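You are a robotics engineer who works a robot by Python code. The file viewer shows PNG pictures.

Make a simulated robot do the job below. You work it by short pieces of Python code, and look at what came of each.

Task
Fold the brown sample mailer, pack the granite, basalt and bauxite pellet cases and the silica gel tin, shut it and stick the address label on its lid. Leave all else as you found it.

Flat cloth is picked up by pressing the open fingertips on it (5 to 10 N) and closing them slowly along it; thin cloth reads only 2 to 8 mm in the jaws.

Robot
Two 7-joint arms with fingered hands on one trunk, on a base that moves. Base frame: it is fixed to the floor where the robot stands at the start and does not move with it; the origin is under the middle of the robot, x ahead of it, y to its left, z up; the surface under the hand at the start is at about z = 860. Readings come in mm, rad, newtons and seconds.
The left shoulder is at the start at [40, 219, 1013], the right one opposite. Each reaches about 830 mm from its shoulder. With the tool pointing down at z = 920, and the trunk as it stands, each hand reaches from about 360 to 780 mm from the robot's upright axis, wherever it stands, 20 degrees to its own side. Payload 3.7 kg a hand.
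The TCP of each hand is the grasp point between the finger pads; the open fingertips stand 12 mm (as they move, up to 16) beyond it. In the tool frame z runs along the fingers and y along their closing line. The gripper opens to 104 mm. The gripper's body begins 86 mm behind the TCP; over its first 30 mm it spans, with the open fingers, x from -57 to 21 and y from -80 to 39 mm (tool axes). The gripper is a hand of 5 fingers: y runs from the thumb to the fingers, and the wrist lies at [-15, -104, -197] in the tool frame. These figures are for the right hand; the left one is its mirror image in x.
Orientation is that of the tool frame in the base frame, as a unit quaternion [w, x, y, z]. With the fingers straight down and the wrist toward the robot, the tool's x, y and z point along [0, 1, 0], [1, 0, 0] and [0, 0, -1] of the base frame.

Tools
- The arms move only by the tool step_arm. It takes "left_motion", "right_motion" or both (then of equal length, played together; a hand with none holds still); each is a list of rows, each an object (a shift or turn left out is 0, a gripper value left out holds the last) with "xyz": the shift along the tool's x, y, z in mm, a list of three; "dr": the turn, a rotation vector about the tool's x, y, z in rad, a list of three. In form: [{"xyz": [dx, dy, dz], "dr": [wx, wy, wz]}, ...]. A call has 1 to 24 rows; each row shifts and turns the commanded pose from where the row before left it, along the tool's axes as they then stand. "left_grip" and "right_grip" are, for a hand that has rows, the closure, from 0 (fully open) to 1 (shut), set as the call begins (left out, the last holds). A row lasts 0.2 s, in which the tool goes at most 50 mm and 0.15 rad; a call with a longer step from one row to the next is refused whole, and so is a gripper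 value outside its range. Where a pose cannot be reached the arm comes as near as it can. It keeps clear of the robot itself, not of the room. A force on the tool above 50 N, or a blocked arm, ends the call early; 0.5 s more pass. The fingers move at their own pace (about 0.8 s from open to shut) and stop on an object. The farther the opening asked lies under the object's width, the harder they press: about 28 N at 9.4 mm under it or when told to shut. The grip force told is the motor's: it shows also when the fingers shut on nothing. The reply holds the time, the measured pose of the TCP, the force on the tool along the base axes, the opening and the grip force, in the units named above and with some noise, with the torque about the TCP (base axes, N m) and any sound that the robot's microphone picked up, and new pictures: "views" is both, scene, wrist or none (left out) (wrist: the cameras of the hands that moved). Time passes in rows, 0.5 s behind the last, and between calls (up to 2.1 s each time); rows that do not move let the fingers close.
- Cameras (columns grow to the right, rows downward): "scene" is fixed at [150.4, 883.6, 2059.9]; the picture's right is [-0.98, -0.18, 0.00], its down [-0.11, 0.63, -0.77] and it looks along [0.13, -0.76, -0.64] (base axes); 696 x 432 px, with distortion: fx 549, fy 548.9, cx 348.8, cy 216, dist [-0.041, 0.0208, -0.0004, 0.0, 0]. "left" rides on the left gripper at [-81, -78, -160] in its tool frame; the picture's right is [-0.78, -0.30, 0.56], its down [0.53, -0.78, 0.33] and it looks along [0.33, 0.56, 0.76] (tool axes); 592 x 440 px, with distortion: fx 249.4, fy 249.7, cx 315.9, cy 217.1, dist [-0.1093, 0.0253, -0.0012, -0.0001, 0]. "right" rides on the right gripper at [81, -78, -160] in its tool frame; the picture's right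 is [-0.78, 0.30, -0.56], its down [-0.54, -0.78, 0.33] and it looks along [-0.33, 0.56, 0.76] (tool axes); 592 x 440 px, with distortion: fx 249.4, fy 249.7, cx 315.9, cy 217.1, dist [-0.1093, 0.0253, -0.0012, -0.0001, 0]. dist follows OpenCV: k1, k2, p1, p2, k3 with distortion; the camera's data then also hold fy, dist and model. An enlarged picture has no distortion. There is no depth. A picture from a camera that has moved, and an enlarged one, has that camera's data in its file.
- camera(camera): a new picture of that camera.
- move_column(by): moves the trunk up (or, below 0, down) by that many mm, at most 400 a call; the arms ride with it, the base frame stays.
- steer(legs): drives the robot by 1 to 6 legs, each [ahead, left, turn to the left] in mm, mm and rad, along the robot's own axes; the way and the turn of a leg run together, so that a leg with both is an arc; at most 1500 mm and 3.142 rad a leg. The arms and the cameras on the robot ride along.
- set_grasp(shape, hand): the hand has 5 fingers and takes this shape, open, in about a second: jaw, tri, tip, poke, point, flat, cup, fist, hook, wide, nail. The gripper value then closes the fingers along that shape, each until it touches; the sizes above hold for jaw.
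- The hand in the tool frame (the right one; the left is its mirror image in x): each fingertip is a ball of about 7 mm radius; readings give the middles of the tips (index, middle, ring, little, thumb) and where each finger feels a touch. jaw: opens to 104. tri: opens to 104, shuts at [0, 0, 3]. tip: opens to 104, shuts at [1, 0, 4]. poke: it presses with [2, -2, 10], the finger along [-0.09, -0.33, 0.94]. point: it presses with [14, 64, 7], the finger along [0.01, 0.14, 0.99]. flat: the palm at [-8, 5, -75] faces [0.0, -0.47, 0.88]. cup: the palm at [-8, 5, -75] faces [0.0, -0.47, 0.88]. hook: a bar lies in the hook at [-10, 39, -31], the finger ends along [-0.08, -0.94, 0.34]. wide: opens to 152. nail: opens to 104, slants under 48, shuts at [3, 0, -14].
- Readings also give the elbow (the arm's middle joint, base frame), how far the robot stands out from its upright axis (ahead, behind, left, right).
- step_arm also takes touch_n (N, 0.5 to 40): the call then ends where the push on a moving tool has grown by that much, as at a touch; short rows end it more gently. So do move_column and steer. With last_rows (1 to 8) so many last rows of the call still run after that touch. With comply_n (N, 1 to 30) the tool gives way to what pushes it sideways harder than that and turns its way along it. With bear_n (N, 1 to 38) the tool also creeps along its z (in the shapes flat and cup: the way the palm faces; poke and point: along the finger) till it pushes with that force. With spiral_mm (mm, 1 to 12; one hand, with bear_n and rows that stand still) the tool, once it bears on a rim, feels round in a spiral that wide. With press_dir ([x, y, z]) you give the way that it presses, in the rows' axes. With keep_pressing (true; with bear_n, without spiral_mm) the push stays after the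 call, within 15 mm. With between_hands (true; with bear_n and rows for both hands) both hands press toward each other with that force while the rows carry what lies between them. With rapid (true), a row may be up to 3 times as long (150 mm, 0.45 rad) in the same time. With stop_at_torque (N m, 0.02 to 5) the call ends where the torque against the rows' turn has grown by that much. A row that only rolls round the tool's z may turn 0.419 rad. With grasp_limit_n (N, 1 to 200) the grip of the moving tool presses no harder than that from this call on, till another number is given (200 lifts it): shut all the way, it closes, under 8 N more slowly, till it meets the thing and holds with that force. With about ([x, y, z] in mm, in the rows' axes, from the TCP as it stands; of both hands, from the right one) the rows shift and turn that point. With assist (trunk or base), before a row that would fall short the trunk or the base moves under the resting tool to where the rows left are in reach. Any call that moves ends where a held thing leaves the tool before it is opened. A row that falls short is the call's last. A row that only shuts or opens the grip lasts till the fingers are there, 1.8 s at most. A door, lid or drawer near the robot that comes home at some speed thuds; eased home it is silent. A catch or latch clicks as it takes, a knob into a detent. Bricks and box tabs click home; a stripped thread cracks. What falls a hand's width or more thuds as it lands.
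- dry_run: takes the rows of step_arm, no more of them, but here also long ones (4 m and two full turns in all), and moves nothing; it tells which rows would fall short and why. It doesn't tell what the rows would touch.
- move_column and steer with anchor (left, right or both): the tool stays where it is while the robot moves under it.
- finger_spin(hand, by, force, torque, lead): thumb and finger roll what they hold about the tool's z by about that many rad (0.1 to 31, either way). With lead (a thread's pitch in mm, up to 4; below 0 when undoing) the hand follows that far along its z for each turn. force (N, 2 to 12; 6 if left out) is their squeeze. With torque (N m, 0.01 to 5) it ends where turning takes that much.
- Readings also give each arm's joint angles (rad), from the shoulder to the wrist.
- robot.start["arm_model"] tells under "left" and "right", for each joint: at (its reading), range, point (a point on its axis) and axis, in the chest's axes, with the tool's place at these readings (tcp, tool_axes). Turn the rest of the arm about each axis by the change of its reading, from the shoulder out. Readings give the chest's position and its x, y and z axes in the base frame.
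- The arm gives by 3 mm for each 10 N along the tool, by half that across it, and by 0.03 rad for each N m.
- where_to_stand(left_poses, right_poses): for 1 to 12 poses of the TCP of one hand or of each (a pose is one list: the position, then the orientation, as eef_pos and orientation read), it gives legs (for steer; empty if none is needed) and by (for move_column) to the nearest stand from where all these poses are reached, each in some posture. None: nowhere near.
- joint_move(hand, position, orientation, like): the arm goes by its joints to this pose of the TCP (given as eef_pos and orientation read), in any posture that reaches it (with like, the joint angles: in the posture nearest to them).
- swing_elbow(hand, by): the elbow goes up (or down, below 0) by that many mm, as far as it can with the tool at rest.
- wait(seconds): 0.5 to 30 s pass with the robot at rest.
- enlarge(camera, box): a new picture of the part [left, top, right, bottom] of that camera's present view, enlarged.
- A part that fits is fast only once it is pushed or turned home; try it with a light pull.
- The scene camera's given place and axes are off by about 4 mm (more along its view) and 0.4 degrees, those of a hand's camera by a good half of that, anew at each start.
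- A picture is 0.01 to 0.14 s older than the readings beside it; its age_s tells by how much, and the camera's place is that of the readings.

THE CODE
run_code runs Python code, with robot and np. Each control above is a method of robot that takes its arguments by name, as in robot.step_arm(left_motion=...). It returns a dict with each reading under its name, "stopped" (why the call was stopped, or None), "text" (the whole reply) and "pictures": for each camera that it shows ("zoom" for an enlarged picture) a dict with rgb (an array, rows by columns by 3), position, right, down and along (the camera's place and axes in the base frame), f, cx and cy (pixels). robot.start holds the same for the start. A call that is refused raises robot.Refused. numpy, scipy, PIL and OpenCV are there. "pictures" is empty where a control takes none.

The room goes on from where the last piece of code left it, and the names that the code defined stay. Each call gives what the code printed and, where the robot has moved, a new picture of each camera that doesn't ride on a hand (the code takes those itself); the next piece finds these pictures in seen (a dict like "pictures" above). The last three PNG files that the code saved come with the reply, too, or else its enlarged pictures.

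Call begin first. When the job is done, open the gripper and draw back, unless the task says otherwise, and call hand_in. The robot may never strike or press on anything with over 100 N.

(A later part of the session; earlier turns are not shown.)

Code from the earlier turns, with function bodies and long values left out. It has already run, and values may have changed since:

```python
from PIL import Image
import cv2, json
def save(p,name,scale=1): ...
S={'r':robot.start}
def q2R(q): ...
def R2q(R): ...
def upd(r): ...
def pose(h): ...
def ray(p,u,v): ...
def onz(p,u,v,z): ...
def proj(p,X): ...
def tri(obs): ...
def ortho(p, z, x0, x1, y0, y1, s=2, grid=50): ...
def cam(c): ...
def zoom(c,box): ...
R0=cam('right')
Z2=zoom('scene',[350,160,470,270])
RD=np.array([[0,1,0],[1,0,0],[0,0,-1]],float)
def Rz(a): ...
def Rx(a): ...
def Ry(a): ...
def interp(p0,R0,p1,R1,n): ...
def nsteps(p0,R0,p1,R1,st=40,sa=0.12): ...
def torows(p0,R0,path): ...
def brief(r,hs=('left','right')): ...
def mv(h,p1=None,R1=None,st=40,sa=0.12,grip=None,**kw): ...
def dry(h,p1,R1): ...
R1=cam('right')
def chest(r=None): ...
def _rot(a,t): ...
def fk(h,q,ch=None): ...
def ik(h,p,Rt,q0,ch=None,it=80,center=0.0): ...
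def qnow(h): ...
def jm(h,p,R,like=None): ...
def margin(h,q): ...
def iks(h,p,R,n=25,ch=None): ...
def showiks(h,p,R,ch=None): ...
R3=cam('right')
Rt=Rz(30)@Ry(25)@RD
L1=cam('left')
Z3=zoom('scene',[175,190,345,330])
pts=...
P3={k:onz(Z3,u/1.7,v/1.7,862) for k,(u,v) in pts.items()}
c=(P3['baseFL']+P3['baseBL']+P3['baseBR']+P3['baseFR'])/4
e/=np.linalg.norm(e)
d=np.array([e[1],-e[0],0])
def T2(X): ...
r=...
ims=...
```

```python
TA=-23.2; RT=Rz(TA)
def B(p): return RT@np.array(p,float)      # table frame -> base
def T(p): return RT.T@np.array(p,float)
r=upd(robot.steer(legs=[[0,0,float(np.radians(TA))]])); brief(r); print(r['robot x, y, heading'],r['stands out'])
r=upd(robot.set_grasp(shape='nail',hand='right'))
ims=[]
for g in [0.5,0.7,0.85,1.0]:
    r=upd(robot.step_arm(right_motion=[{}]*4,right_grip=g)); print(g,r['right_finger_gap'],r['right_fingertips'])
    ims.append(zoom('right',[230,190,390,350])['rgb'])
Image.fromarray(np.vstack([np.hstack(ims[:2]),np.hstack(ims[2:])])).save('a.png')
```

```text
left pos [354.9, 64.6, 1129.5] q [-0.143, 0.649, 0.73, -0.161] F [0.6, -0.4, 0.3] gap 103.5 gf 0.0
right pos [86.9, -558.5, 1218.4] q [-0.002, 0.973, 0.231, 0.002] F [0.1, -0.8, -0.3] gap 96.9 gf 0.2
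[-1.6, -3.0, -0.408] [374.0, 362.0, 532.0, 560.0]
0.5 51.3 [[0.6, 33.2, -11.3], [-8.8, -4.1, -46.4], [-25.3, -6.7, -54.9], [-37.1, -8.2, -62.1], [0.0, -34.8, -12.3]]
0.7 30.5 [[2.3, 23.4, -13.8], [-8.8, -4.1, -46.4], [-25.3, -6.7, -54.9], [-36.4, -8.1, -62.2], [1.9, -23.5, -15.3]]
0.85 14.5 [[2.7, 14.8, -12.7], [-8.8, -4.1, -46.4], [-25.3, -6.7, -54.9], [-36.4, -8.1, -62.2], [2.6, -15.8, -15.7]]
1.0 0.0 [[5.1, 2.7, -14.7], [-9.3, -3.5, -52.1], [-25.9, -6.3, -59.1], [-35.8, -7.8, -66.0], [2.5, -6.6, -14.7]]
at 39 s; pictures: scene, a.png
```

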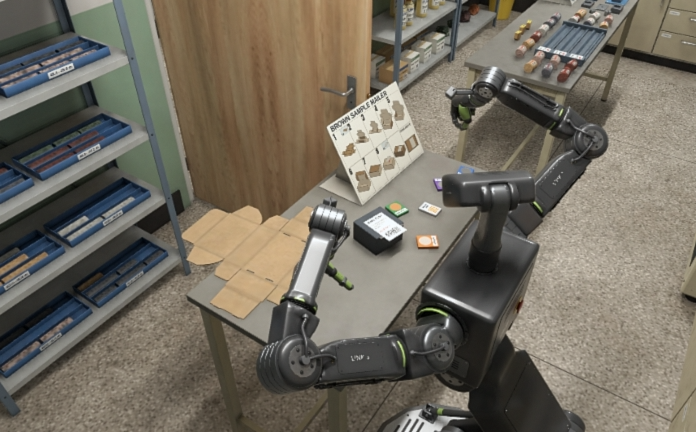

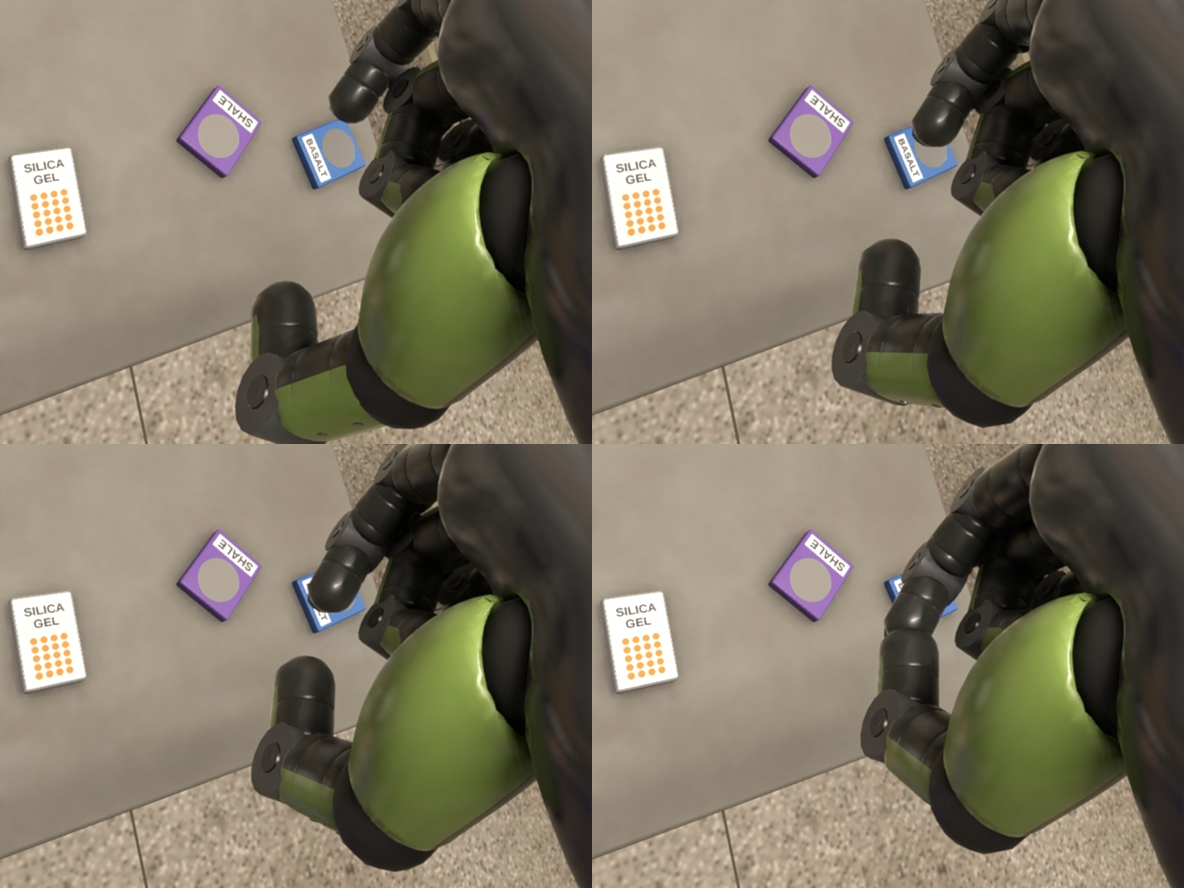

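```python
def ori(yaw=0,pitch=0,roll=0): return Rz(yaw)@Ry(-pitch)@Rx(roll)@RD     # in table frame
def poseT(h):
    p,R=pose(h); return T(p),RT.T@R
def tipsT(h):
    p,R=poseT(h); return p+np.array(S['r'][h+'_fingertips'])@R.T
def FT(h): return T(S['r'][h+'_wrist_force'])
def st(hs=('left','right')):
    r=S['r']
    if isinstance(hs,str): hs=(hs,)
    for h in hs:
        p,R=poseT(h); t=tipsT(h)
        print(h,r[h+'_shape'],'p',p.round(1),'z',R[:,2].round(2),'y',R[:,1].round(2),'F',FT(h).round(1),'gap',r[h+'_finger_gap'],'gf',r[h+'_grasp_force'],'idx',t[0].round(1),'th',t[4].round(1),'qm %.2f'%margin(h,qnow(h)).min())
    if r.get('stopped'): print('STOPPED:',r['stopped'])
    known=('time_s','left_eef','left_ori','left_wrist','left_finger_gap','left_grasp','left_shape','left_fingertips','left_joint','left_elbow','right_eef','right_ori','right_wrist','right_finger_gap','right_grasp','right_shape','right_fingertips','right_joint','right_elbow','trunk travel','robot x','stands out','chest ')
    ex=[l for l in r['text'].split('\n') if l.strip() and not l.startswith(known)]
    if ex: print('  >>',' | '.join(ex))
def mvT(h,p=None,R=None,**kw): return mv(h,None if p is None else B(p),None if R is None else RT@R,**kw)
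def jmT(h,p,R,like=None): return jm(h,B(p),RT@R,like)
def sik(h,p,R,ch=None):
    o=iks(h,B(p),RT@R,ch=ch)
    for q in o[:5]:
        P=fk(h,q,ch)[2]; print(q,'m %.2f'%margin(h,q).min(),'elb',T(P[3]).round(),'wr',T(P[5]).round())
    return o
def camT(p):
    q=dict(p)
    for k in ('position','right','down','along'): q[k]=T(p[k])
    return q
def camt(c): return camT(cam(c))
def zoomt(c,box): return camT(zoom(c,box))
st(); print(qnow('left'),qnow('right'),T(S['r']['chest position']))
for yaw in (0,30,60):
    print('R yaw',yaw); sik('right',[650,-42,875],ori(yaw,10)); print(' near'); sik('right',[500,70,875],ori(yaw,10))
for yaw in (0,-30,-60):
    print('L yaw',yaw); sik('left',[650,-42,875],ori(yaw,10)); print(' near'); sik('left',[500,70,875],ori(yaw,10))
```

```text
left jaw p [ 300.5  199.2 1129.6] z [-0.36 -0.21 -0.91] y [ 0.79  0.45 -0.42] F [ 1.  -0.1 -0.6] gap 103.5 gf 0.1 idx [ 347.9  220.  1102.6] th [ 252.8  171.1 1152.5] qm 0.16
right nail p [ 298.3 -479.8 1218.9] z [ 0.    0.01 -1.  ] y [ 0.77 -0.64 -0.  ] F [ 0.8 -0.2  0.7] gap 0.0 gf 28.2 idx [ 303.7 -477.7 1233.6] th [ 294.9 -473.7 1233.6] qm 0.36
  >> left_mean force: [-0.02, -0.07, 0.05] | right_mean force: [0.02, 0.14, 0.05] | right joints allow a turn about the tool's z of: [1.571, -2.269]
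[ 2.349  0.972 -1.627  2.149 -1.084  1.845 -1.422] [ 0.627  2.204 -0.054  1.897  1.808 -1.534  0.859] [   0.105    0.263 1132.9  ]
R yaw 0
[ 1.184  0.274 -1.223  1.323  0.463 -1.23   1.037] m 0.68 elb [ 330. -285. 1023.] wr [ 513.  -57. 1051.]
[ 1.58   0.285 -1.866  1.322 -2.336  0.983 -1.736] m 0.53 elb [ 350. -288. 1131.] wr [ 513.  -57. 1051.]
[ 0.907  0.086 -0.713  1.323  0.126 -1.335  0.68 ] m 0.49 elb [ 299. -231.  951.] wr [ 513.  -57. 1051.]
[ 0.737 -0.279 -0.165  1.323  2.842  1.296 -2.909] m 0.02 elb [ 259. -127.  922.] wr [ 513.  -57. 1051.]
 near
[ 1.451  0.121 -1.71   1.713  0.609 -1.507  1.696] m 0.50 elb [ 354. -235. 1093.] wr [ 363.   55. 1051.]
[ 1.705  0.049 -1.982  1.712 -2.34   1.323 -1.228] m 0.45 elb [ 356. -214. 1169.] wr [ 363.   55. 1051.]
[ 1.166  0.117 -1.405  1.713  0.361 -1.65   1.427] m 0.36 elb [ 333. -234. 1012.] wr [ 363.   55. 1051.]
[ 0.843  0.002 -1.058  1.713  0.021 -1.722  1.062] m 0.29 elb [ 283. -200.  930.] wr [ 363.   55. 1051.]
R yaw 30
[ 1.423  0.426 -1.599  1.274  1.084 -0.69   0.534] m 0.83 elb [ 334. -330. 1090.] wr [ 539. -124. 1051.]
[ 1.106  0.35  -1.037  1.274  0.835 -0.96   0.279] m 0.75 elb [ 316. -310. 1007.] wr [ 539. -124. 1051.]
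[ 0.932  0.203 -0.667  1.274  0.631 -1.122  0.072] m 0.60 elb [ 301. -269.  960.] wr [ 539. -124. 1051.]
[ 0.823  0.002 -0.325  1.274 -2.739  1.244  2.982] m 0.02 elb [ 285. -211.  932.] wr [ 539. -124. 1051.]
 near
[ 1.439  0.323 -1.688  1.79   0.648 -1.044  1.223] m 0.72 elb [ 344. -299. 1091.] wr [ 389.  -12. 1051.]
[ 0.952  0.243 -1.12   1.79   0.448 -1.316  0.751] m 0.64 elb [ 299. -276.  960.] wr [ 389.  -12. 1051.]
[ 1.532  0.308 -1.795  1.789 -2.47   0.985 -1.83 ] m 0.39 elb [ 348. -295. 1118.] wr [ 389.  -12. 1051.]
R yaw 60
[ 1.294  0.342 -1.27   0.933  1.712 -0.877 -0.668] m 0.74 elb [ 335. -305. 1056.] wr [ 594. -168. 1051.]
[ 1.141  0.263 -0.877  0.933  1.375 -1.055 -0.674] m 0.66 elb [ 327. -285. 1016.] wr [ 594. -168. 1051.]
[ 1.466  0.358 -1.672  0.933 -1.036  0.71   2.39 ] m 0.61 elb [ 342. -310. 1100.] wr [ 595. -168. 1051.]
[ 1.044  0.153 -0.552  0.933  1.1   -1.204 -0.731] m 0.55 elb [ 321. -255.  990.] wr [ 594. -168. 1051.]
[ 1.308  0.346 -1.304  0.933 -1.399  0.861  2.469] m 0.53 elb [ 336. -306. 1060.] wr [ 595. -168. 1051.]
 near
[ 1.231  0.403 -1.388  1.652  1.102 -0.83   0.221] m 0.80 elb [ 323. -323. 1038.] wr [ 444.  -56. 1051.]
[ 0.954  0.301 -1.01   1.652  0.954 -1.089  0.032] m 0.70 elb [ 297. -295.  964.] wr [ 444.  -56. 1051.]
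[ 1.715  0.338 -2.034  1.652 -1.891  0.37  -2.589] m 0.41 elb [ 343. -305. 1169.] wr [ 445.  -56. 1051.]
[ 0.665  0.009 -0.548  1.652 -2.468  1.411  2.856] m 0.15 elb [ 249. -210.  895.] wr [ 445.  -56. 1051.]
L yaw 0
[ 1.382  0.05  -1.544  1.103  0.624 -1.153  1.253] m 0.45 elb [ 352.  217. 1074.] wr [ 513.  -27. 1051.]
[ 1.575  0.022 -1.887  1.102 -2.272  1.01  -1.714] m 0.42 elb [ 357.  210. 1129.] wr [ 513.  -27. 1051.]
[ 1.131 -0.016 -1.087  1.103  0.279 -1.277  0.983] m 0.39 elb [ 330.  199. 1007.] wr [ 513.  -27. 1051.]
[ 0.845 -0.33  -0.386  1.103  2.831  1.269 -2.635] m 0.03 elb [275. 111. 950.] wr [ 513.  -27. 1051.]
 near
[ 1.339  0.562 -1.591  2.014  0.511 -1.46   1.526] m 0.50 elb [ 311.  374. 1068.] wr [ 363.   85. 1051.]
[ 0.881  0.461 -1.065  2.014  0.272 -1.631  1.119] m 0.38 elb [271. 347. 955.] wr [ 363.   85. 1051.]
[ 1.617  0.518 -1.909  2.014 -2.525  1.32  -1.391] m 0.34 elb [ 325.  362. 1140.] wr [ 363.   85. 1051.]
[ 0.585  0.23  -0.701  2.014  0.018 -1.688  0.732] m 0.32 elb [225. 281. 882.] wr [ 363.   85. 1051.]
[ 0.357 -0.163 -0.362  2.014  2.842  1.619 -2.894] m 0.02 elb [166. 163. 848.] wr [ 363.   85. 1051.]
L yaw -30
[ 1.42   0.193 -1.595  1.125  1.004 -0.738  0.64 ] m 0.59 elb [ 351.  263. 1085.] wr [ 539.   40. 1051.]
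[ 1.567  0.169 -1.868  1.125 -1.993  0.598 -2.38 ] m 0.57 elb [ 356.  256. 1126.] wr [ 539.   40. 1051.]
[ 1.191  0.15  -1.168  1.125  0.77  -0.931  0.429] m 0.55 elb [ 336.  251. 1023.] wr [ 539.   40. 1051.]
[ 1.01   0.027 -0.783  1.125  0.532 -1.074  0.207] m 0.43 elb [316. 216. 977.] wr [ 539.   40. 1051.]
 near
[ 1.447  0.743 -1.702  1.994  0.698 -0.881  1.054] m 0.52 elb [ 284.  422. 1100.] wr [ 389.  152. 1051.]
[ 0.785  0.587 -0.877  1.994  0.619 -1.246  0.53 ] m 0.52 elb [241. 384. 949.] wr [ 389.  152. 1051.]
[ 1.398  0.747 -1.642  1.993 -2.441  0.906 -2.126] m 0.42 elb [ 282.  422. 1089.] wr [ 389.  152. 1051.]
L yaw -60
[ 1.482  0.14  -1.723  0.801 -1.059  0.663  2.499] m 0.50 elb [ 355.  246. 1102.] wr [ 594.   84. 1051.]
[ 1.202  0.076 -0.967  0.802  1.326 -0.968 -0.585] m 0.48 elb [ 340.  229. 1029.] wr [ 594.   84. 1051.]
[ 1.324  0.131 -1.312  0.801 -1.497  0.824  2.571] m 0.43 elb [ 348.  244. 1061.] wr [ 594.   84. 1051.]
[ 1.089 -0.043 -0.557  0.802  0.966 -1.129 -0.669] m 0.36 elb [ 328.  197. 1002.] wr [ 594.   84. 1051.]
 near
[ 1.396  0.787 -1.606  1.787  1.458 -0.625 -0.058] m 0.73 elb [ 274.  432. 1091.] wr [ 444.  196. 1051.]
[ 0.688  0.473 -0.574  1.787  1.075 -1.292 -0.308] m 0.71 elb [235. 356. 922.] wr [ 444.  196. 1051.]
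[ 0.605  0.329 -0.398  1.787 -2.176  1.442  2.739] m 0.26 elb [227. 316. 895.] wr [ 444.  196. 1051.]
[ 2.027  0.506 -2.52   1.787  0.136  0.072  1.709] m 0.05 elb [ 301.  365. 1243.] wr [ 444.  196. 1051.]
at 39 s; pictures: none, as the robot has not moved
```

```python
QN=np.array([1.45,0.45,-1.7,1.7,0.7,-1.0,1.1])
def near(h,p,R,q0=QN,elbz=None):
    q,ep,er=ik(h,B(p),RT@R,q0)
    P=fk(h,q)[2]; print(h,q,'err %.1f %.3f'%(ep,er),'m %.2f'%margin(h,q).min(),'elb',T(P[3]).round()); return q
def st(hs=('left','right')):
    r=S['r']
    if isinstance(hs,str): hs=(hs,)
    for h in hs:
        p,R=poseT(h); t=tipsT(h)
        print(h,r[h+'_shape'],'p',p.round(1),'z',R[:,2].round(2),'y',R[:,1].round(2),'F',FT(h).round(1),'gap',r[h+'_finger_gap'],'gf',r[h+'_grasp_force'],'idx',t[0].round(1),'th',t[4].round(1),'qm %.2f'%margin(h,qnow(h)).min(),'elb',T(r[h+'_elbow']).round())
    if r.get('stopped'): print('STOPPED:',r['stopped'])
    known=('time_s','left_eef','left_ori','left_wrist','left_finger_gap','left_grasp','left_shape','left_fingertips','left_joint','left_elbow','right_eef','right_ori','right_wrist','right_finger_gap','right_grasp','right_shape','right_fingertips','right_joint','right_elbow','trunk travel','robot x','stands out','chest ')
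    ex=[l for l in r['text'].split('\n') if l.strip() and not l.startswith(known) and 'joints allow' not in l]
    if ex: print('  >>',' | '.join(ex))
upd(robot.set_grasp(shape='jaw',hand='right'))
q=near('left',[480,230,1080],ori(-30,10))
try: jmT('left',[480,230,1080],ori(-30,10),q)
except robot.Refused as e: print('refused',e)
st('left'); print(qnow('left'))
q=near('right',[520,-140,1080],ori(30,10))
try: jmT('right',[520,-140,1080],ori(30,10),q)
except robot.Refused as e: print('refused',e)
st(); print(qnow('right'))
```

```text
left [ 1.901  1.196 -1.539  2.005  1.56  -1.048  0.359] err 0.0 0.000 m 0.51 elb [ 167.  509. 1177.]
left jaw p [ 479.9  229.6 1079. ] z [ 0.15 -0.09 -0.98] y [ 0.86 -0.49  0.17] F [-0.4  0.4  0.1] gap 103.5 gf 0.1 idx [ 527.2  196.2 1086.3] th [ 428.8  258.2 1066.1] qm 0.51 elb [ 170.  508. 1172.]
[ 1.871  1.203 -1.497  2.005  1.557 -1.063  0.356]
right [ 1.862  0.904 -1.529  1.894  1.419 -1.049  0.569] err 0.0 0.000 m 0.62 elb [ 242. -455. 1194.]
left jaw p [ 479.6  231.7 1078.9] z [ 0.15 -0.09 -0.98] y [ 0.85 -0.49  0.17] F [-0.4 -0.7 -0.4] gap 103.5 gf 0.2 idx [ 526.8  198.1 1086.2] th [ 428.6  260.5 1066. ] qm 0.51 elb [ 168.  507. 1167.]
right jaw p [ 518.9 -140.5 1079.9] z [ 0.15  0.09 -0.98] y [0.85 0.49 0.17] F [-0.2 -0.2  0.1] gap 102.6 gf 0.1 idx [ 564.6 -107.1 1085.2] th [ 467.5 -168.9 1067.5] qm 0.61 elb [ 244. -455. 1192.]
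[ 1.861  0.909 -1.522  1.904  1.415 -1.054  0.576]
at 48 s; pictures: scene
```

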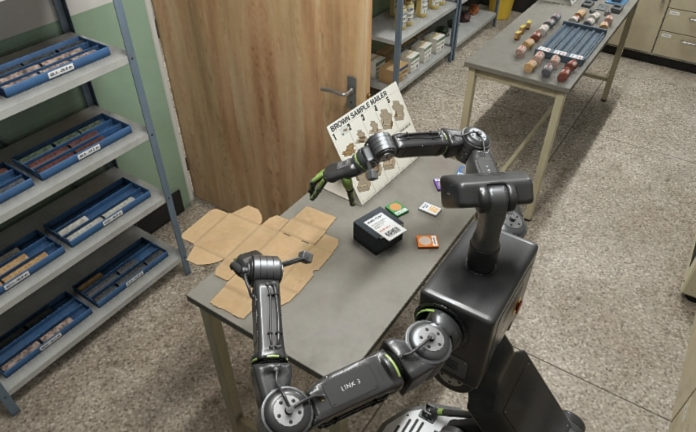

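```python
r=mvT('right',[654,-42,920],ori(40,0),grip=0.15); st('right')
r=mvT('right',[654,-42,865],ori(40,0),st=4,touch_n=3); st('right')
print(r['text'])
print(tipsT('right'))
```

```text
right jaw p [654.3 -40.8 917.8] z [ 0. -0. -1.] y [ 0.76  0.65 -0.  ] F [-0.2 -0.1  0.1] gap 89.3 gf 0.0 idx [690.   -2.9 914.3] th [614.3 -74.2 914.6] qm 0.71 elb [ 348. -296. 1125.]
right jaw p [653.8 -42.7 874.3] z [ 0.   -0.01 -1.  ] y [0.77 0.64 0.  ] F [-0.1 -0.6  2.1] gap 89.3 gf 0.0 idx [689.9  -5.1 870.8] th [613.7 -76.5 871.4] qm 0.71 elb [ 345. -297. 1104.]
STOPPED: stopped in row 14 (right hand): the force on the tool changed by as much as was asked; the commanded pose now lies on the row's line, as far along as the tool got
  >> right_touch: [-, [-7.8, 52.2, 11.8], -, -, -] | stopped in row 14 (right hand): the force on the tool changed by as much as was asked; the commanded pose now lies on the row's line, as far along as the tool got
time_s: 52.8
left_eef_pos: [532.6, 22.6, 1080.1]
left_orientation: [0.084, 0.945, 0.315, 0.028]
left_wrist_force: [0.5, -0.2, -0.3]
left_wrist_torque: [0.01, -0.01, 0.02]
left_finger_gap: 103.5
left_grasp_force: 0.2
left_shape: jaw
left_fingertips: [[-5.6, 58.0, 2.9], [11.1, 58.7, 3.6], [27.7, 60.3, 0.6], [42.6, 57.1, -18.7], [-0.5, -59.9, 2.5]]
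left_joint angles: [1.815, 1.206, -1.445, 2.016, 1.536, -1.07, 0.358]
left_elbow: [355.4, 402.3, 1175.2]
right_eef_pos: [584.1, -296.8, 874.3]
right_orientation: [0.003, 0.598, 0.801, -0.002]
right_wrist_force: [-0.3, -0.5, 2.1]
right_wrist_torque: [0.03, -0.11, 0.0]
right_finger_gap: 89.3
right_grasp_force: 0.0
right_shape: jaw
right_fingertips: [[5.9, 51.8, 3.5], [-11.8, 50.9, 4.5], [-27.7, 53.0, -0.1], [-42.4, 51.6, -16.1], [-0.4, -52.4, 2.9]]
right_touch: [-, [-7.8, 52.2, 11.8], -, -, -]
right_joint angles: [1.468, 0.307, -1.599, 1.014, 1.496, -0.819, 0.026]
right_elbow: [200.1, -409.4, 1103.8]
right joints allow a turn about the tool's z of: [1.745, -0.524]
trunk travel left (down, up): [-374.0, 98.0]
robot x, y, heading: [-1.6, -3.0, -0.408]
stands out: [731.0, 360.0, 578.0, 362.0]
chest position: [2.8, 0.3, 1135.8]
chest axes: [[0.9192, -0.3938, -0.0022], [0.3938, 0.9192, -0.0011], [0.0025, 0.0002, 1.0]]
stopped in row 14 (right hand): the force on the tool changed by as much as was asked; the commanded pose now lies on the row's line, as far along as the tool got
[[689.884  -5.081 870.777]
 [700.506 -19.277 869.905]
 [712.257 -30.142 874.62 ]
 [720.494 -42.259 890.725]
 [613.749 -76.501 871.383]]
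at 53 s; pictures: scene
```

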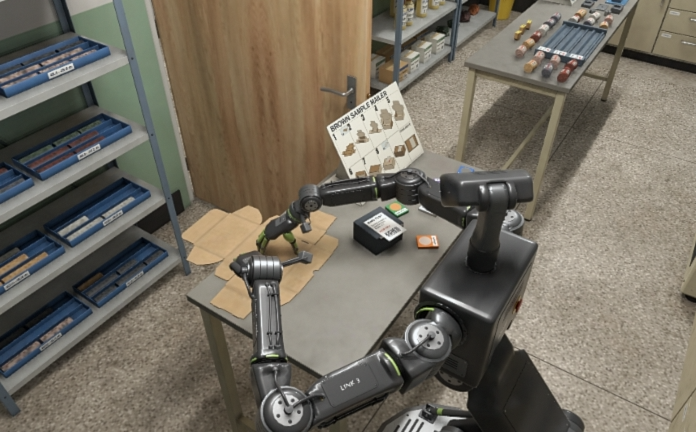

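```python
r=upd(robot.step_arm(right_motion=[{}]*5,bear_n=6)); st('right')
p,R=poseT('right')
r=mvT('right',p+[-10,50,0],Rz(-3.35)@R,st=6,bear_n=6); st('right')
Lc=camt('left'); Sc=zoomt('scene',[160,190,360,350])
Image.fromarray(ortho(Sc,862,300,1000,-400,400,1.3)).save('a.png')
save(Lc,'b.png',2)
```

```text
right jaw p [655.5 -42.6 873.3] z [ 0.01  0.   -1.  ] y [0.77 0.64 0.01] F [-0.7  0.1  6.8] gap 89.2 gf 0.1 idx [691.5  -4.9 870.2] th [615.6 -76.5 869.9] qm 0.71 elb [ 345. -296. 1101.]
  >> left_mean force: [0.11, -0.17, 0.03] | right_mean force: [-0.26, 0.24, 4.11] | right_touch: [-, [-7.8, 52.8, 11.7], -, -, [0.0, -52.6, 10.5]]
right jaw p [646.3   5.9 873.4] z [ 0.01  0.   -1.  ] y [0.81 0.59 0.01] F [ 0.1 -2.3  6.8] gap 89.1 gf 0.2 idx [684.7  41.1 870.4] th [603.9 -24.7 869.6] qm 0.62 elb [ 354. -267. 1106.]
  >> right_touch: [-, [-8.6, 54.0, 12.1], -, -, -]
at 56 s; pictures: scene, a.png, b.png
```

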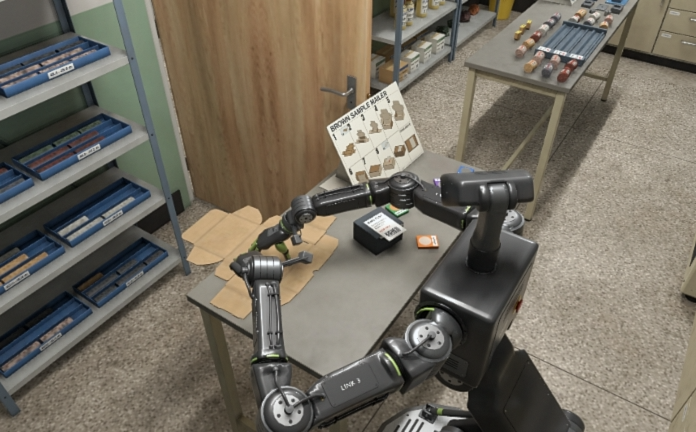

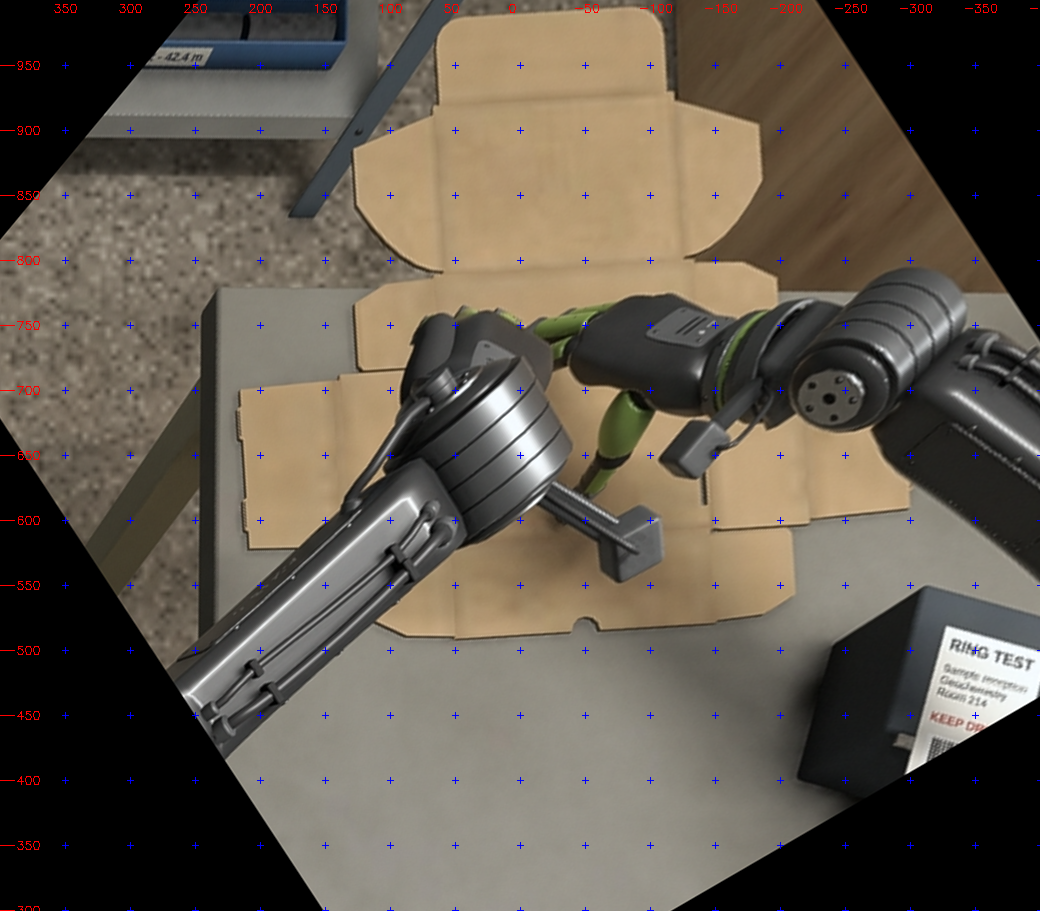

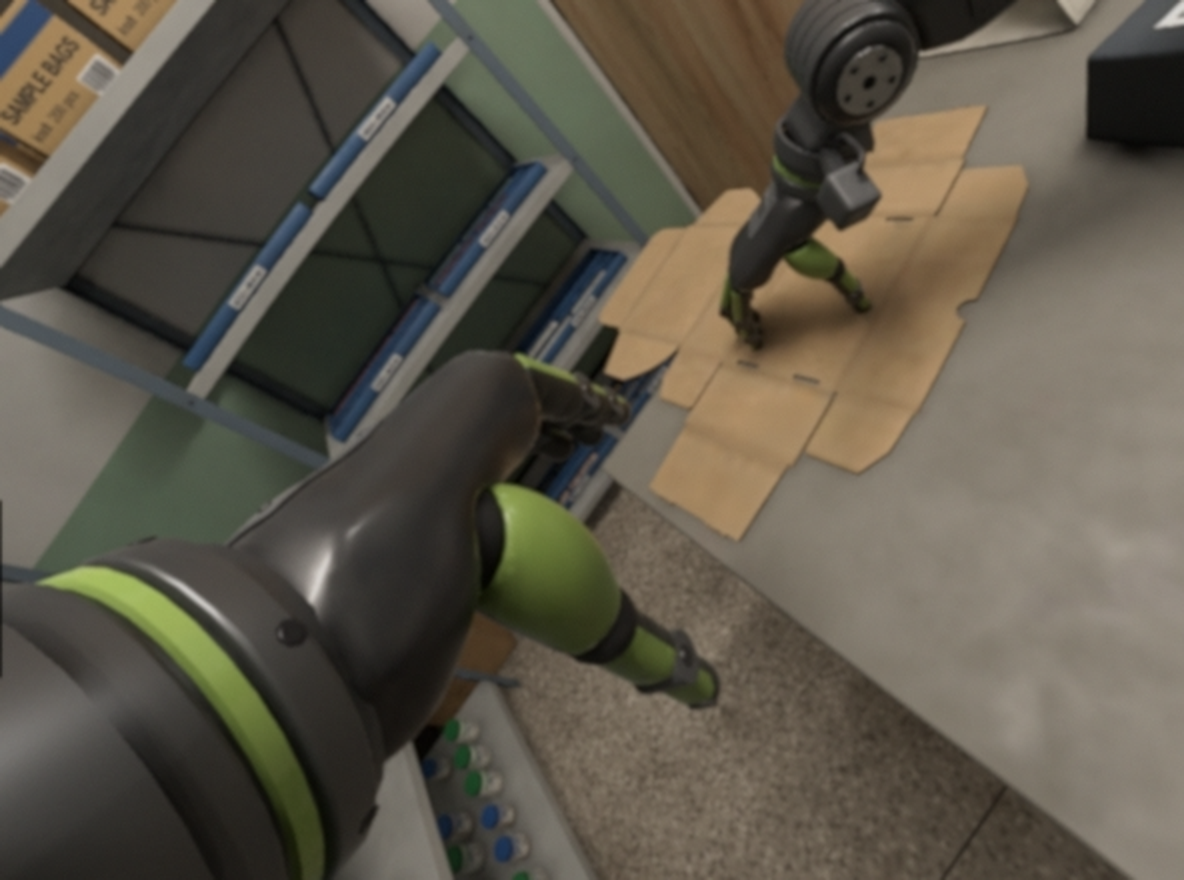

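```python
r=mvT('right',[650,-42,915],ori(50,0))
upd(robot.set_grasp(shape='wide',hand='right')); st('right')
r=mvT('right',[650,-42,870],ori(50,0),st=15); 
r=mvT('right',[650,-42,845],ori(50,0),st=3,touch_n=3); st('right')
r=upd(robot.step_arm(right_motion=[{}]*5,bear_n=6)); st('right')
Zl=zoomt('left',[330,80,480,200]); save(Zl,'b.png',2)
p,R=poseT('right')
r=mvT('right',p+[0,25,0],R,st=5,bear_n=6); st('right')
Sc=zoomt('scene',[160,190,360,350])
Image.fromarray(ortho(Sc,862,300,1000,-400,400,1.3)).save('a.png')
```

```text
right wide p [649.  -40.4 912.7] z [-0.01 -0.01 -1.  ] y [ 0.64  0.77 -0.01] F [-0.4  0.6  0.1] gap 149.6 gf 0.1 idx [697.   26.7 926.1] th [ 596.8 -104.5  927.3] qm 0.70 elb [ 347. -292. 1114.]
right wide p [649.4 -41.9 856.8] z [ 0.  0. -1.] y [0.64 0.77 0.  ] F [ 0.1 -0.8  0.4] gap 151.5 gf 0.1 idx [698.2  25.4 871.3] th [ 595.6 -106.3  871.7] qm 0.69 elb [ 345. -290. 1083.]
STOPPED: stopped in row 8 (right hand): the force on the tool changed by as much as was asked; the commanded pose now lies on the row's line, as far along as the tool got
  >> right_touch: [-, [-8.4, 88.8, -6.9], -, -, -] | stopped in row 8 (right hand): the force on the tool changed by as much as was asked; the commanded pose now lies on the row's line, as far along as the tool got
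right wide p [649.7 -41.3 854.8] z [ 0.01  0.01 -1.  ] y [0.64 0.77 0.01] F [-1.5 -0.4  7. ] gap 151.5 gf 0.1 idx [698.3  26.1 870. ] th [ 595.3 -105.6  870. ] qm 0.69 elb [ 343. -290. 1081.]
  >> left_mean force: [-0.21, -0.11, -0.04] | right_mean force: [-0.67, -0.22, 3.91] | right_touch: [-, [-9.5, 88.1, -6.5], -, -, [0.5, -84.0, -9.3]]
right wide p [650.9 -18.5 855.7] z [ 0.01  0.01 -1.  ] y [0.64 0.77 0.01] F [ 0.1 -3.3  6.7] gap 151.5 gf 0.0 idx [699.5  48.8 871. ] th [596.7 -83.  869.8] qm 0.63 elb [ 347. -270. 1083.]
  >> right_touch: [-, [-8.3, 86.3, -6.1], -, -, [-0.4, -83.6, -9.0]]
at 65 s; pictures: scene, b.png, a.png
```

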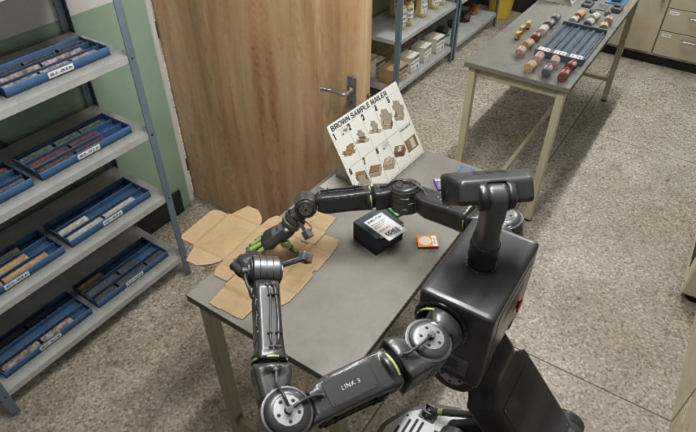

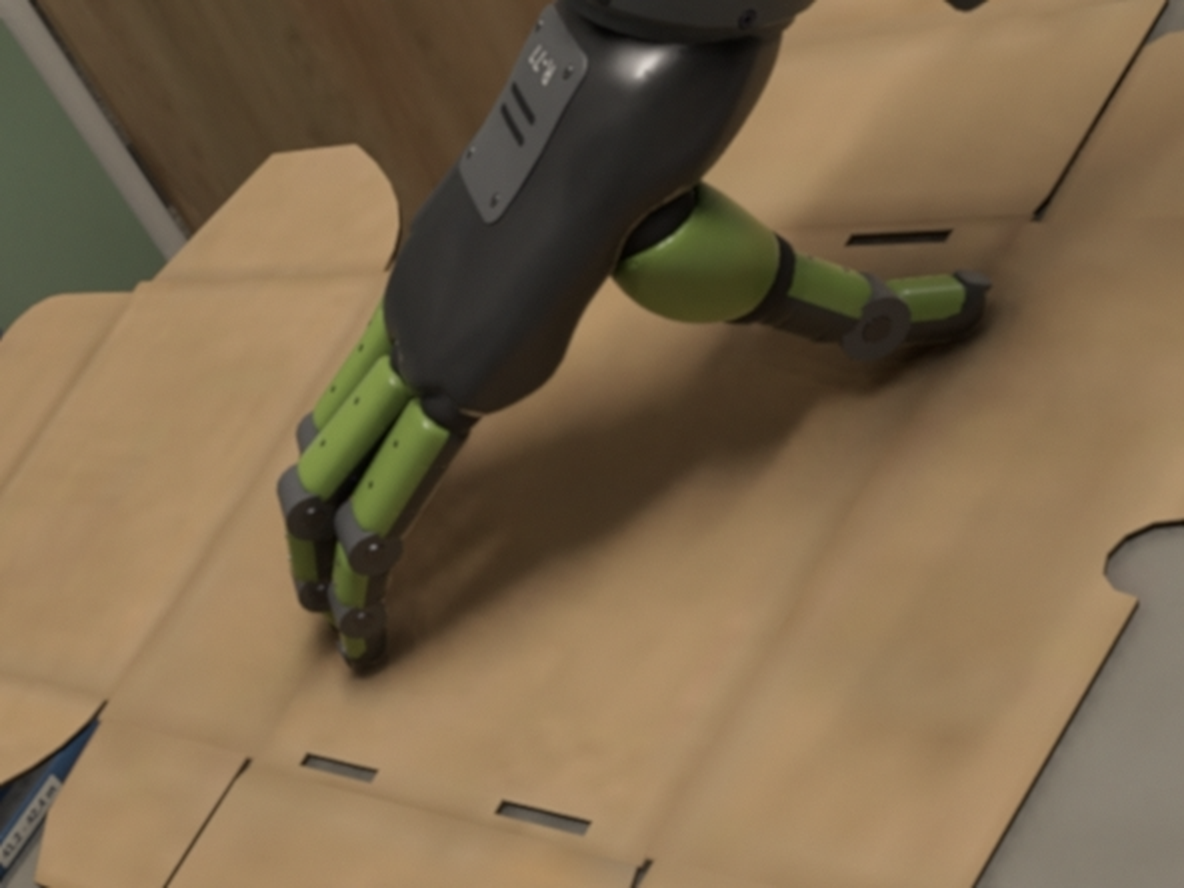

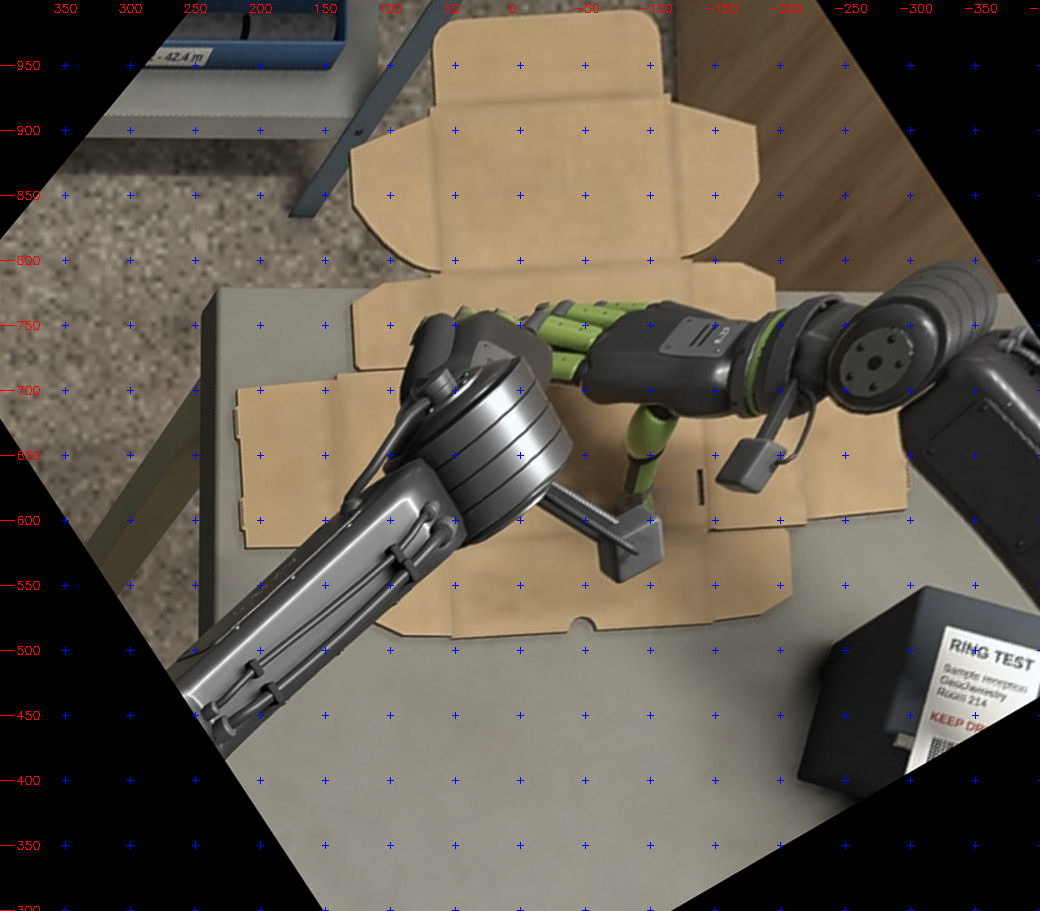

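```python
def about(p,R,c,Rn):  # rotate pose (p,R) to Rn about the fixed point c
    return c+Rn@R.T@(p-c)
p,R=poseT('right')
r=mvT('right',p+[0,0,15],R)
Rn=ori(50,4)
th=np.array([-0.4,-83,-14.5])
pt=np.array([640,-50,876.])-Rn@th
r=mvT('right',pt+[0,0,8],Rn); st('right')
r=mvT('right',pt+[0,0,-15],Rn,st=3,touch_n=3); st('right')
r=upd(robot.step_arm(right_motion=[{}]*5,bear_n=6)); st('right')
p,R=poseT('right')
r=mvT('right',p+[-10,30,0],R,st=5,bear_n=6); st('right')
Sc=zoomt('scene',[160,190,360,350])
Image.fromarray(ortho(Sc,862,300,1000,-400,400,1.3)).save('a.png')
```

```text
right wide p [692.5  15.3 875.7] z [ 0.04  0.05 -1.  ] y [0.64 0.77 0.07] F [ 0.9 -0.1 -0.1] gap 151.6 gf 0.0 idx [740.4  82.  895.4] th [637.6 -50.5 885.1] qm 0.37 elb [ 352. -193. 1091.]
right wide p [692.9  15.2 860.2] z [ 0.04  0.05 -1.  ] y [0.64 0.76 0.07] F [-0.1  0.3  1.8] gap 151.6 gf 0.0 idx [740.8  81.8 880.1] th [637.9 -50.6 869.5] qm 0.31 elb [ 352. -181. 1085.]
STOPPED: stopped in row 8 (right hand): the force on the tool changed by as much as was asked; the commanded pose now lies on the row's line, as far along as the tool got
  >> right_touch: [-, -, -, -, [0.2, -83.9, -8.5]] | stopped in row 8 (right hand): the force on the tool changed by as much as was asked; the commanded pose now lies on the row's line, as far along as the tool got
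right wide p [692.4  14.3 858.3] z [ 0.04  0.05 -1.  ] y [0.64 0.77 0.06] F [1.9 0.3 5.8] gap 151.6 gf 0.1 idx [740.1  81.1 877.8] th [637.6 -51.6 867.9] qm 0.30 elb [ 351. -179. 1085.]
  >> left_mean force: [0.04, 0.13, -0.06] | right_mean force: [0.67, -0.15, 4.29] | right_touch: [-, -, -, -, [-0.1, -84.1, -10.0]]
right wide p [683.5  43.6 858.1] z [ 0.04  0.04 -1.  ] y [0.64 0.77 0.06] F [ 0.6 -2.4  6.1] gap 151.6 gf 0.0 idx [731.2 110.5 877.4] th [628.1 -21.4 868.4] qm 0.31 elb [ 350. -172. 1082.]
  >> right_touch: [-, -, -, -, [1.3, -85.6, -10.7]]
at 72 s; pictures: scene, a.png
```

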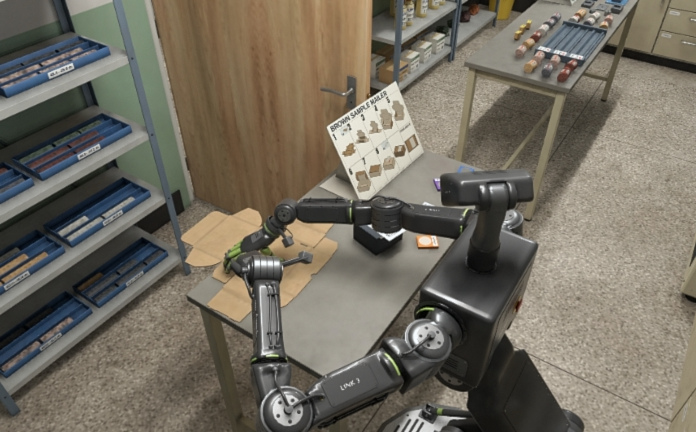

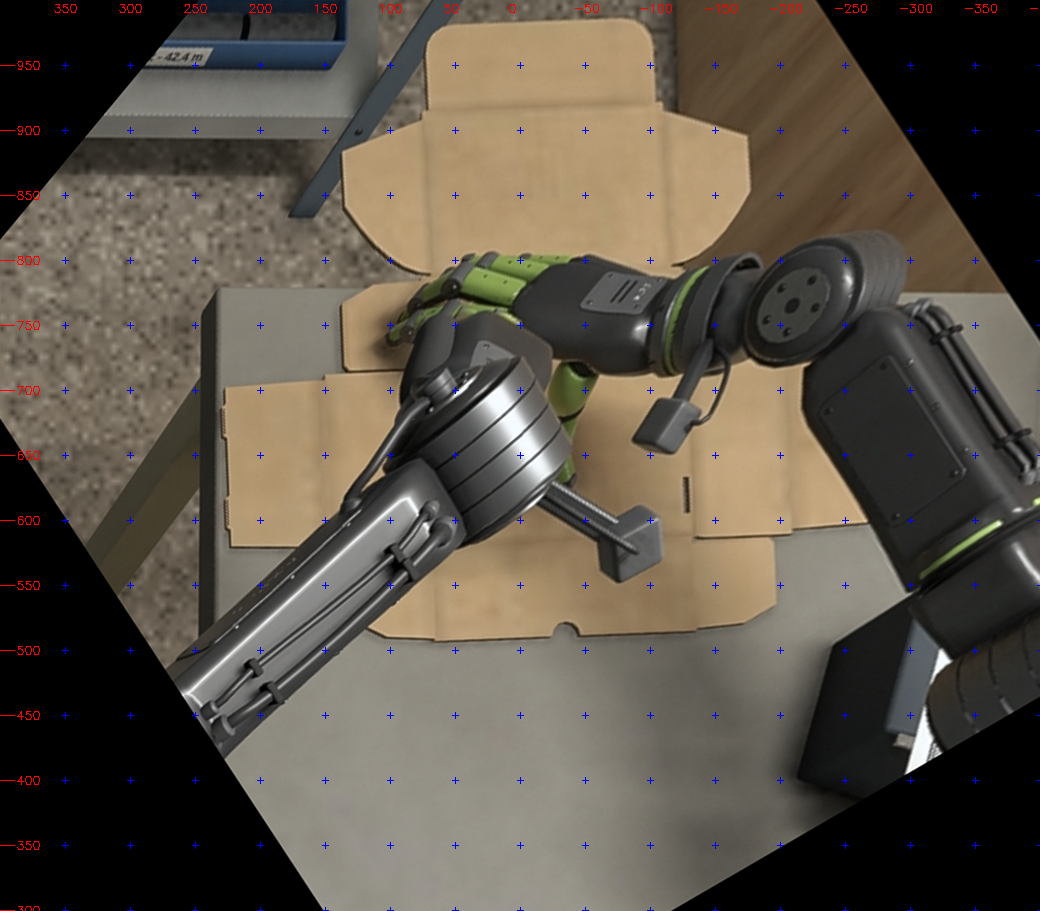

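```python
p,R=poseT('right')
r=mvT('right',p+[0,0,50],R)
r=mvT('right',[690,-100,920],ori(50,5))
upd(robot.set_grasp(shape='poke',hand='right'))
r=mvT('right',[690,-100,882],ori(50,5),st=15)
r=mvT('right',[690,-100,860],ori(50,5),st=3,touch_n=3); st('right')
r=upd(robot.step_arm(right_motion=[{}]*6,bear_n=10,keep_pressing=True)); st('right')
upd(robot.set_grasp(shape='nail',hand='left'))
Rl=ori(0,10)
r=mvT('left',[520,45,900],Rl,grip=0.56); st()
print(S['r']['left_fingertips'])
Rc=camt('right'); save(Rc,'a.png',2)
Lc=camt('left'); save(Lc,'b.png',2)
```

```text
right poke p [ 689.2 -100.4  874. ] z [ 0.05  0.06 -1.  ] y [0.64 0.76 0.08] F [-0.7 -0.3  2.4] gap 0.1 gf 0.1 idx [688.1 -98.8 870.7] th [ 680.3 -101.7  913.5] qm 0.68 elb [ 343. -290. 1071.]
STOPPED: stopped in row 6 (right hand): the force on the tool changed by as much as was asked; the commanded pose now lies on the row's line, as far along as the tool got
  >> right_touch: [[5.0, 3.2, 11.0], -, -, -, -] | stopped in row 6 (right hand): the force on the tool changed by as much as was asked; the commanded pose now lies on the row's line, as far along as the tool got
right poke p [ 689.4 -100.6  873.8] z [ 0.06  0.08 -1.  ] y [0.64 0.76 0.1 ] F [1.5 0.8 8.7] gap 0.1 gf 0.0 idx [688.8 -97.1 870.9] th [ 680.1 -102.2  913.2] qm 0.68 elb [ 343. -298. 1069.]
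  >> left_mean force: [-0.14, 0.08, 0.14] | right_mean force: [1.2, 0.84, 7.75] | right_still pressing with: 10 | right_touch: [[5.2, 4.5, 10.4], -, -, -, -]
left nail p [519.5  46.2 899.7] z [ 0.17  0.   -0.98] y [ 0.98 -0.    0.17] F [ 0.1 -0.8 -0.1] gap 46.4 gf 0.1 idx [545.5  44.7 918.1] th [486.2  45.2 907.9] qm 0.58 elb [ 331.  344. 1109.]
right poke p [690.8 -99.4 873.4] z [ 0.06  0.08 -1.  ] y [0.64 0.76 0.1 ] F [-1.   1.6 10.6] gap 0.1 gf 0.0 idx [689.3 -97.4 869.8] th [ 681.6 -101.1  912.8] qm 0.69 elb [ 343. -299. 1067.]
  >> right_still pressing with: 10 | right_touch: [[5.4, 3.9, 11.1], -, -, -, -]
[[-1.4, 28.8, -13.6], [9.0, -4.0, -47.9], [25.2, -6.9, -55.3], [35.6, -9.4, -62.0], [-1.0, -31.4, -13.9]]
at 84 s; pictures: scene, a.png, b.png
```

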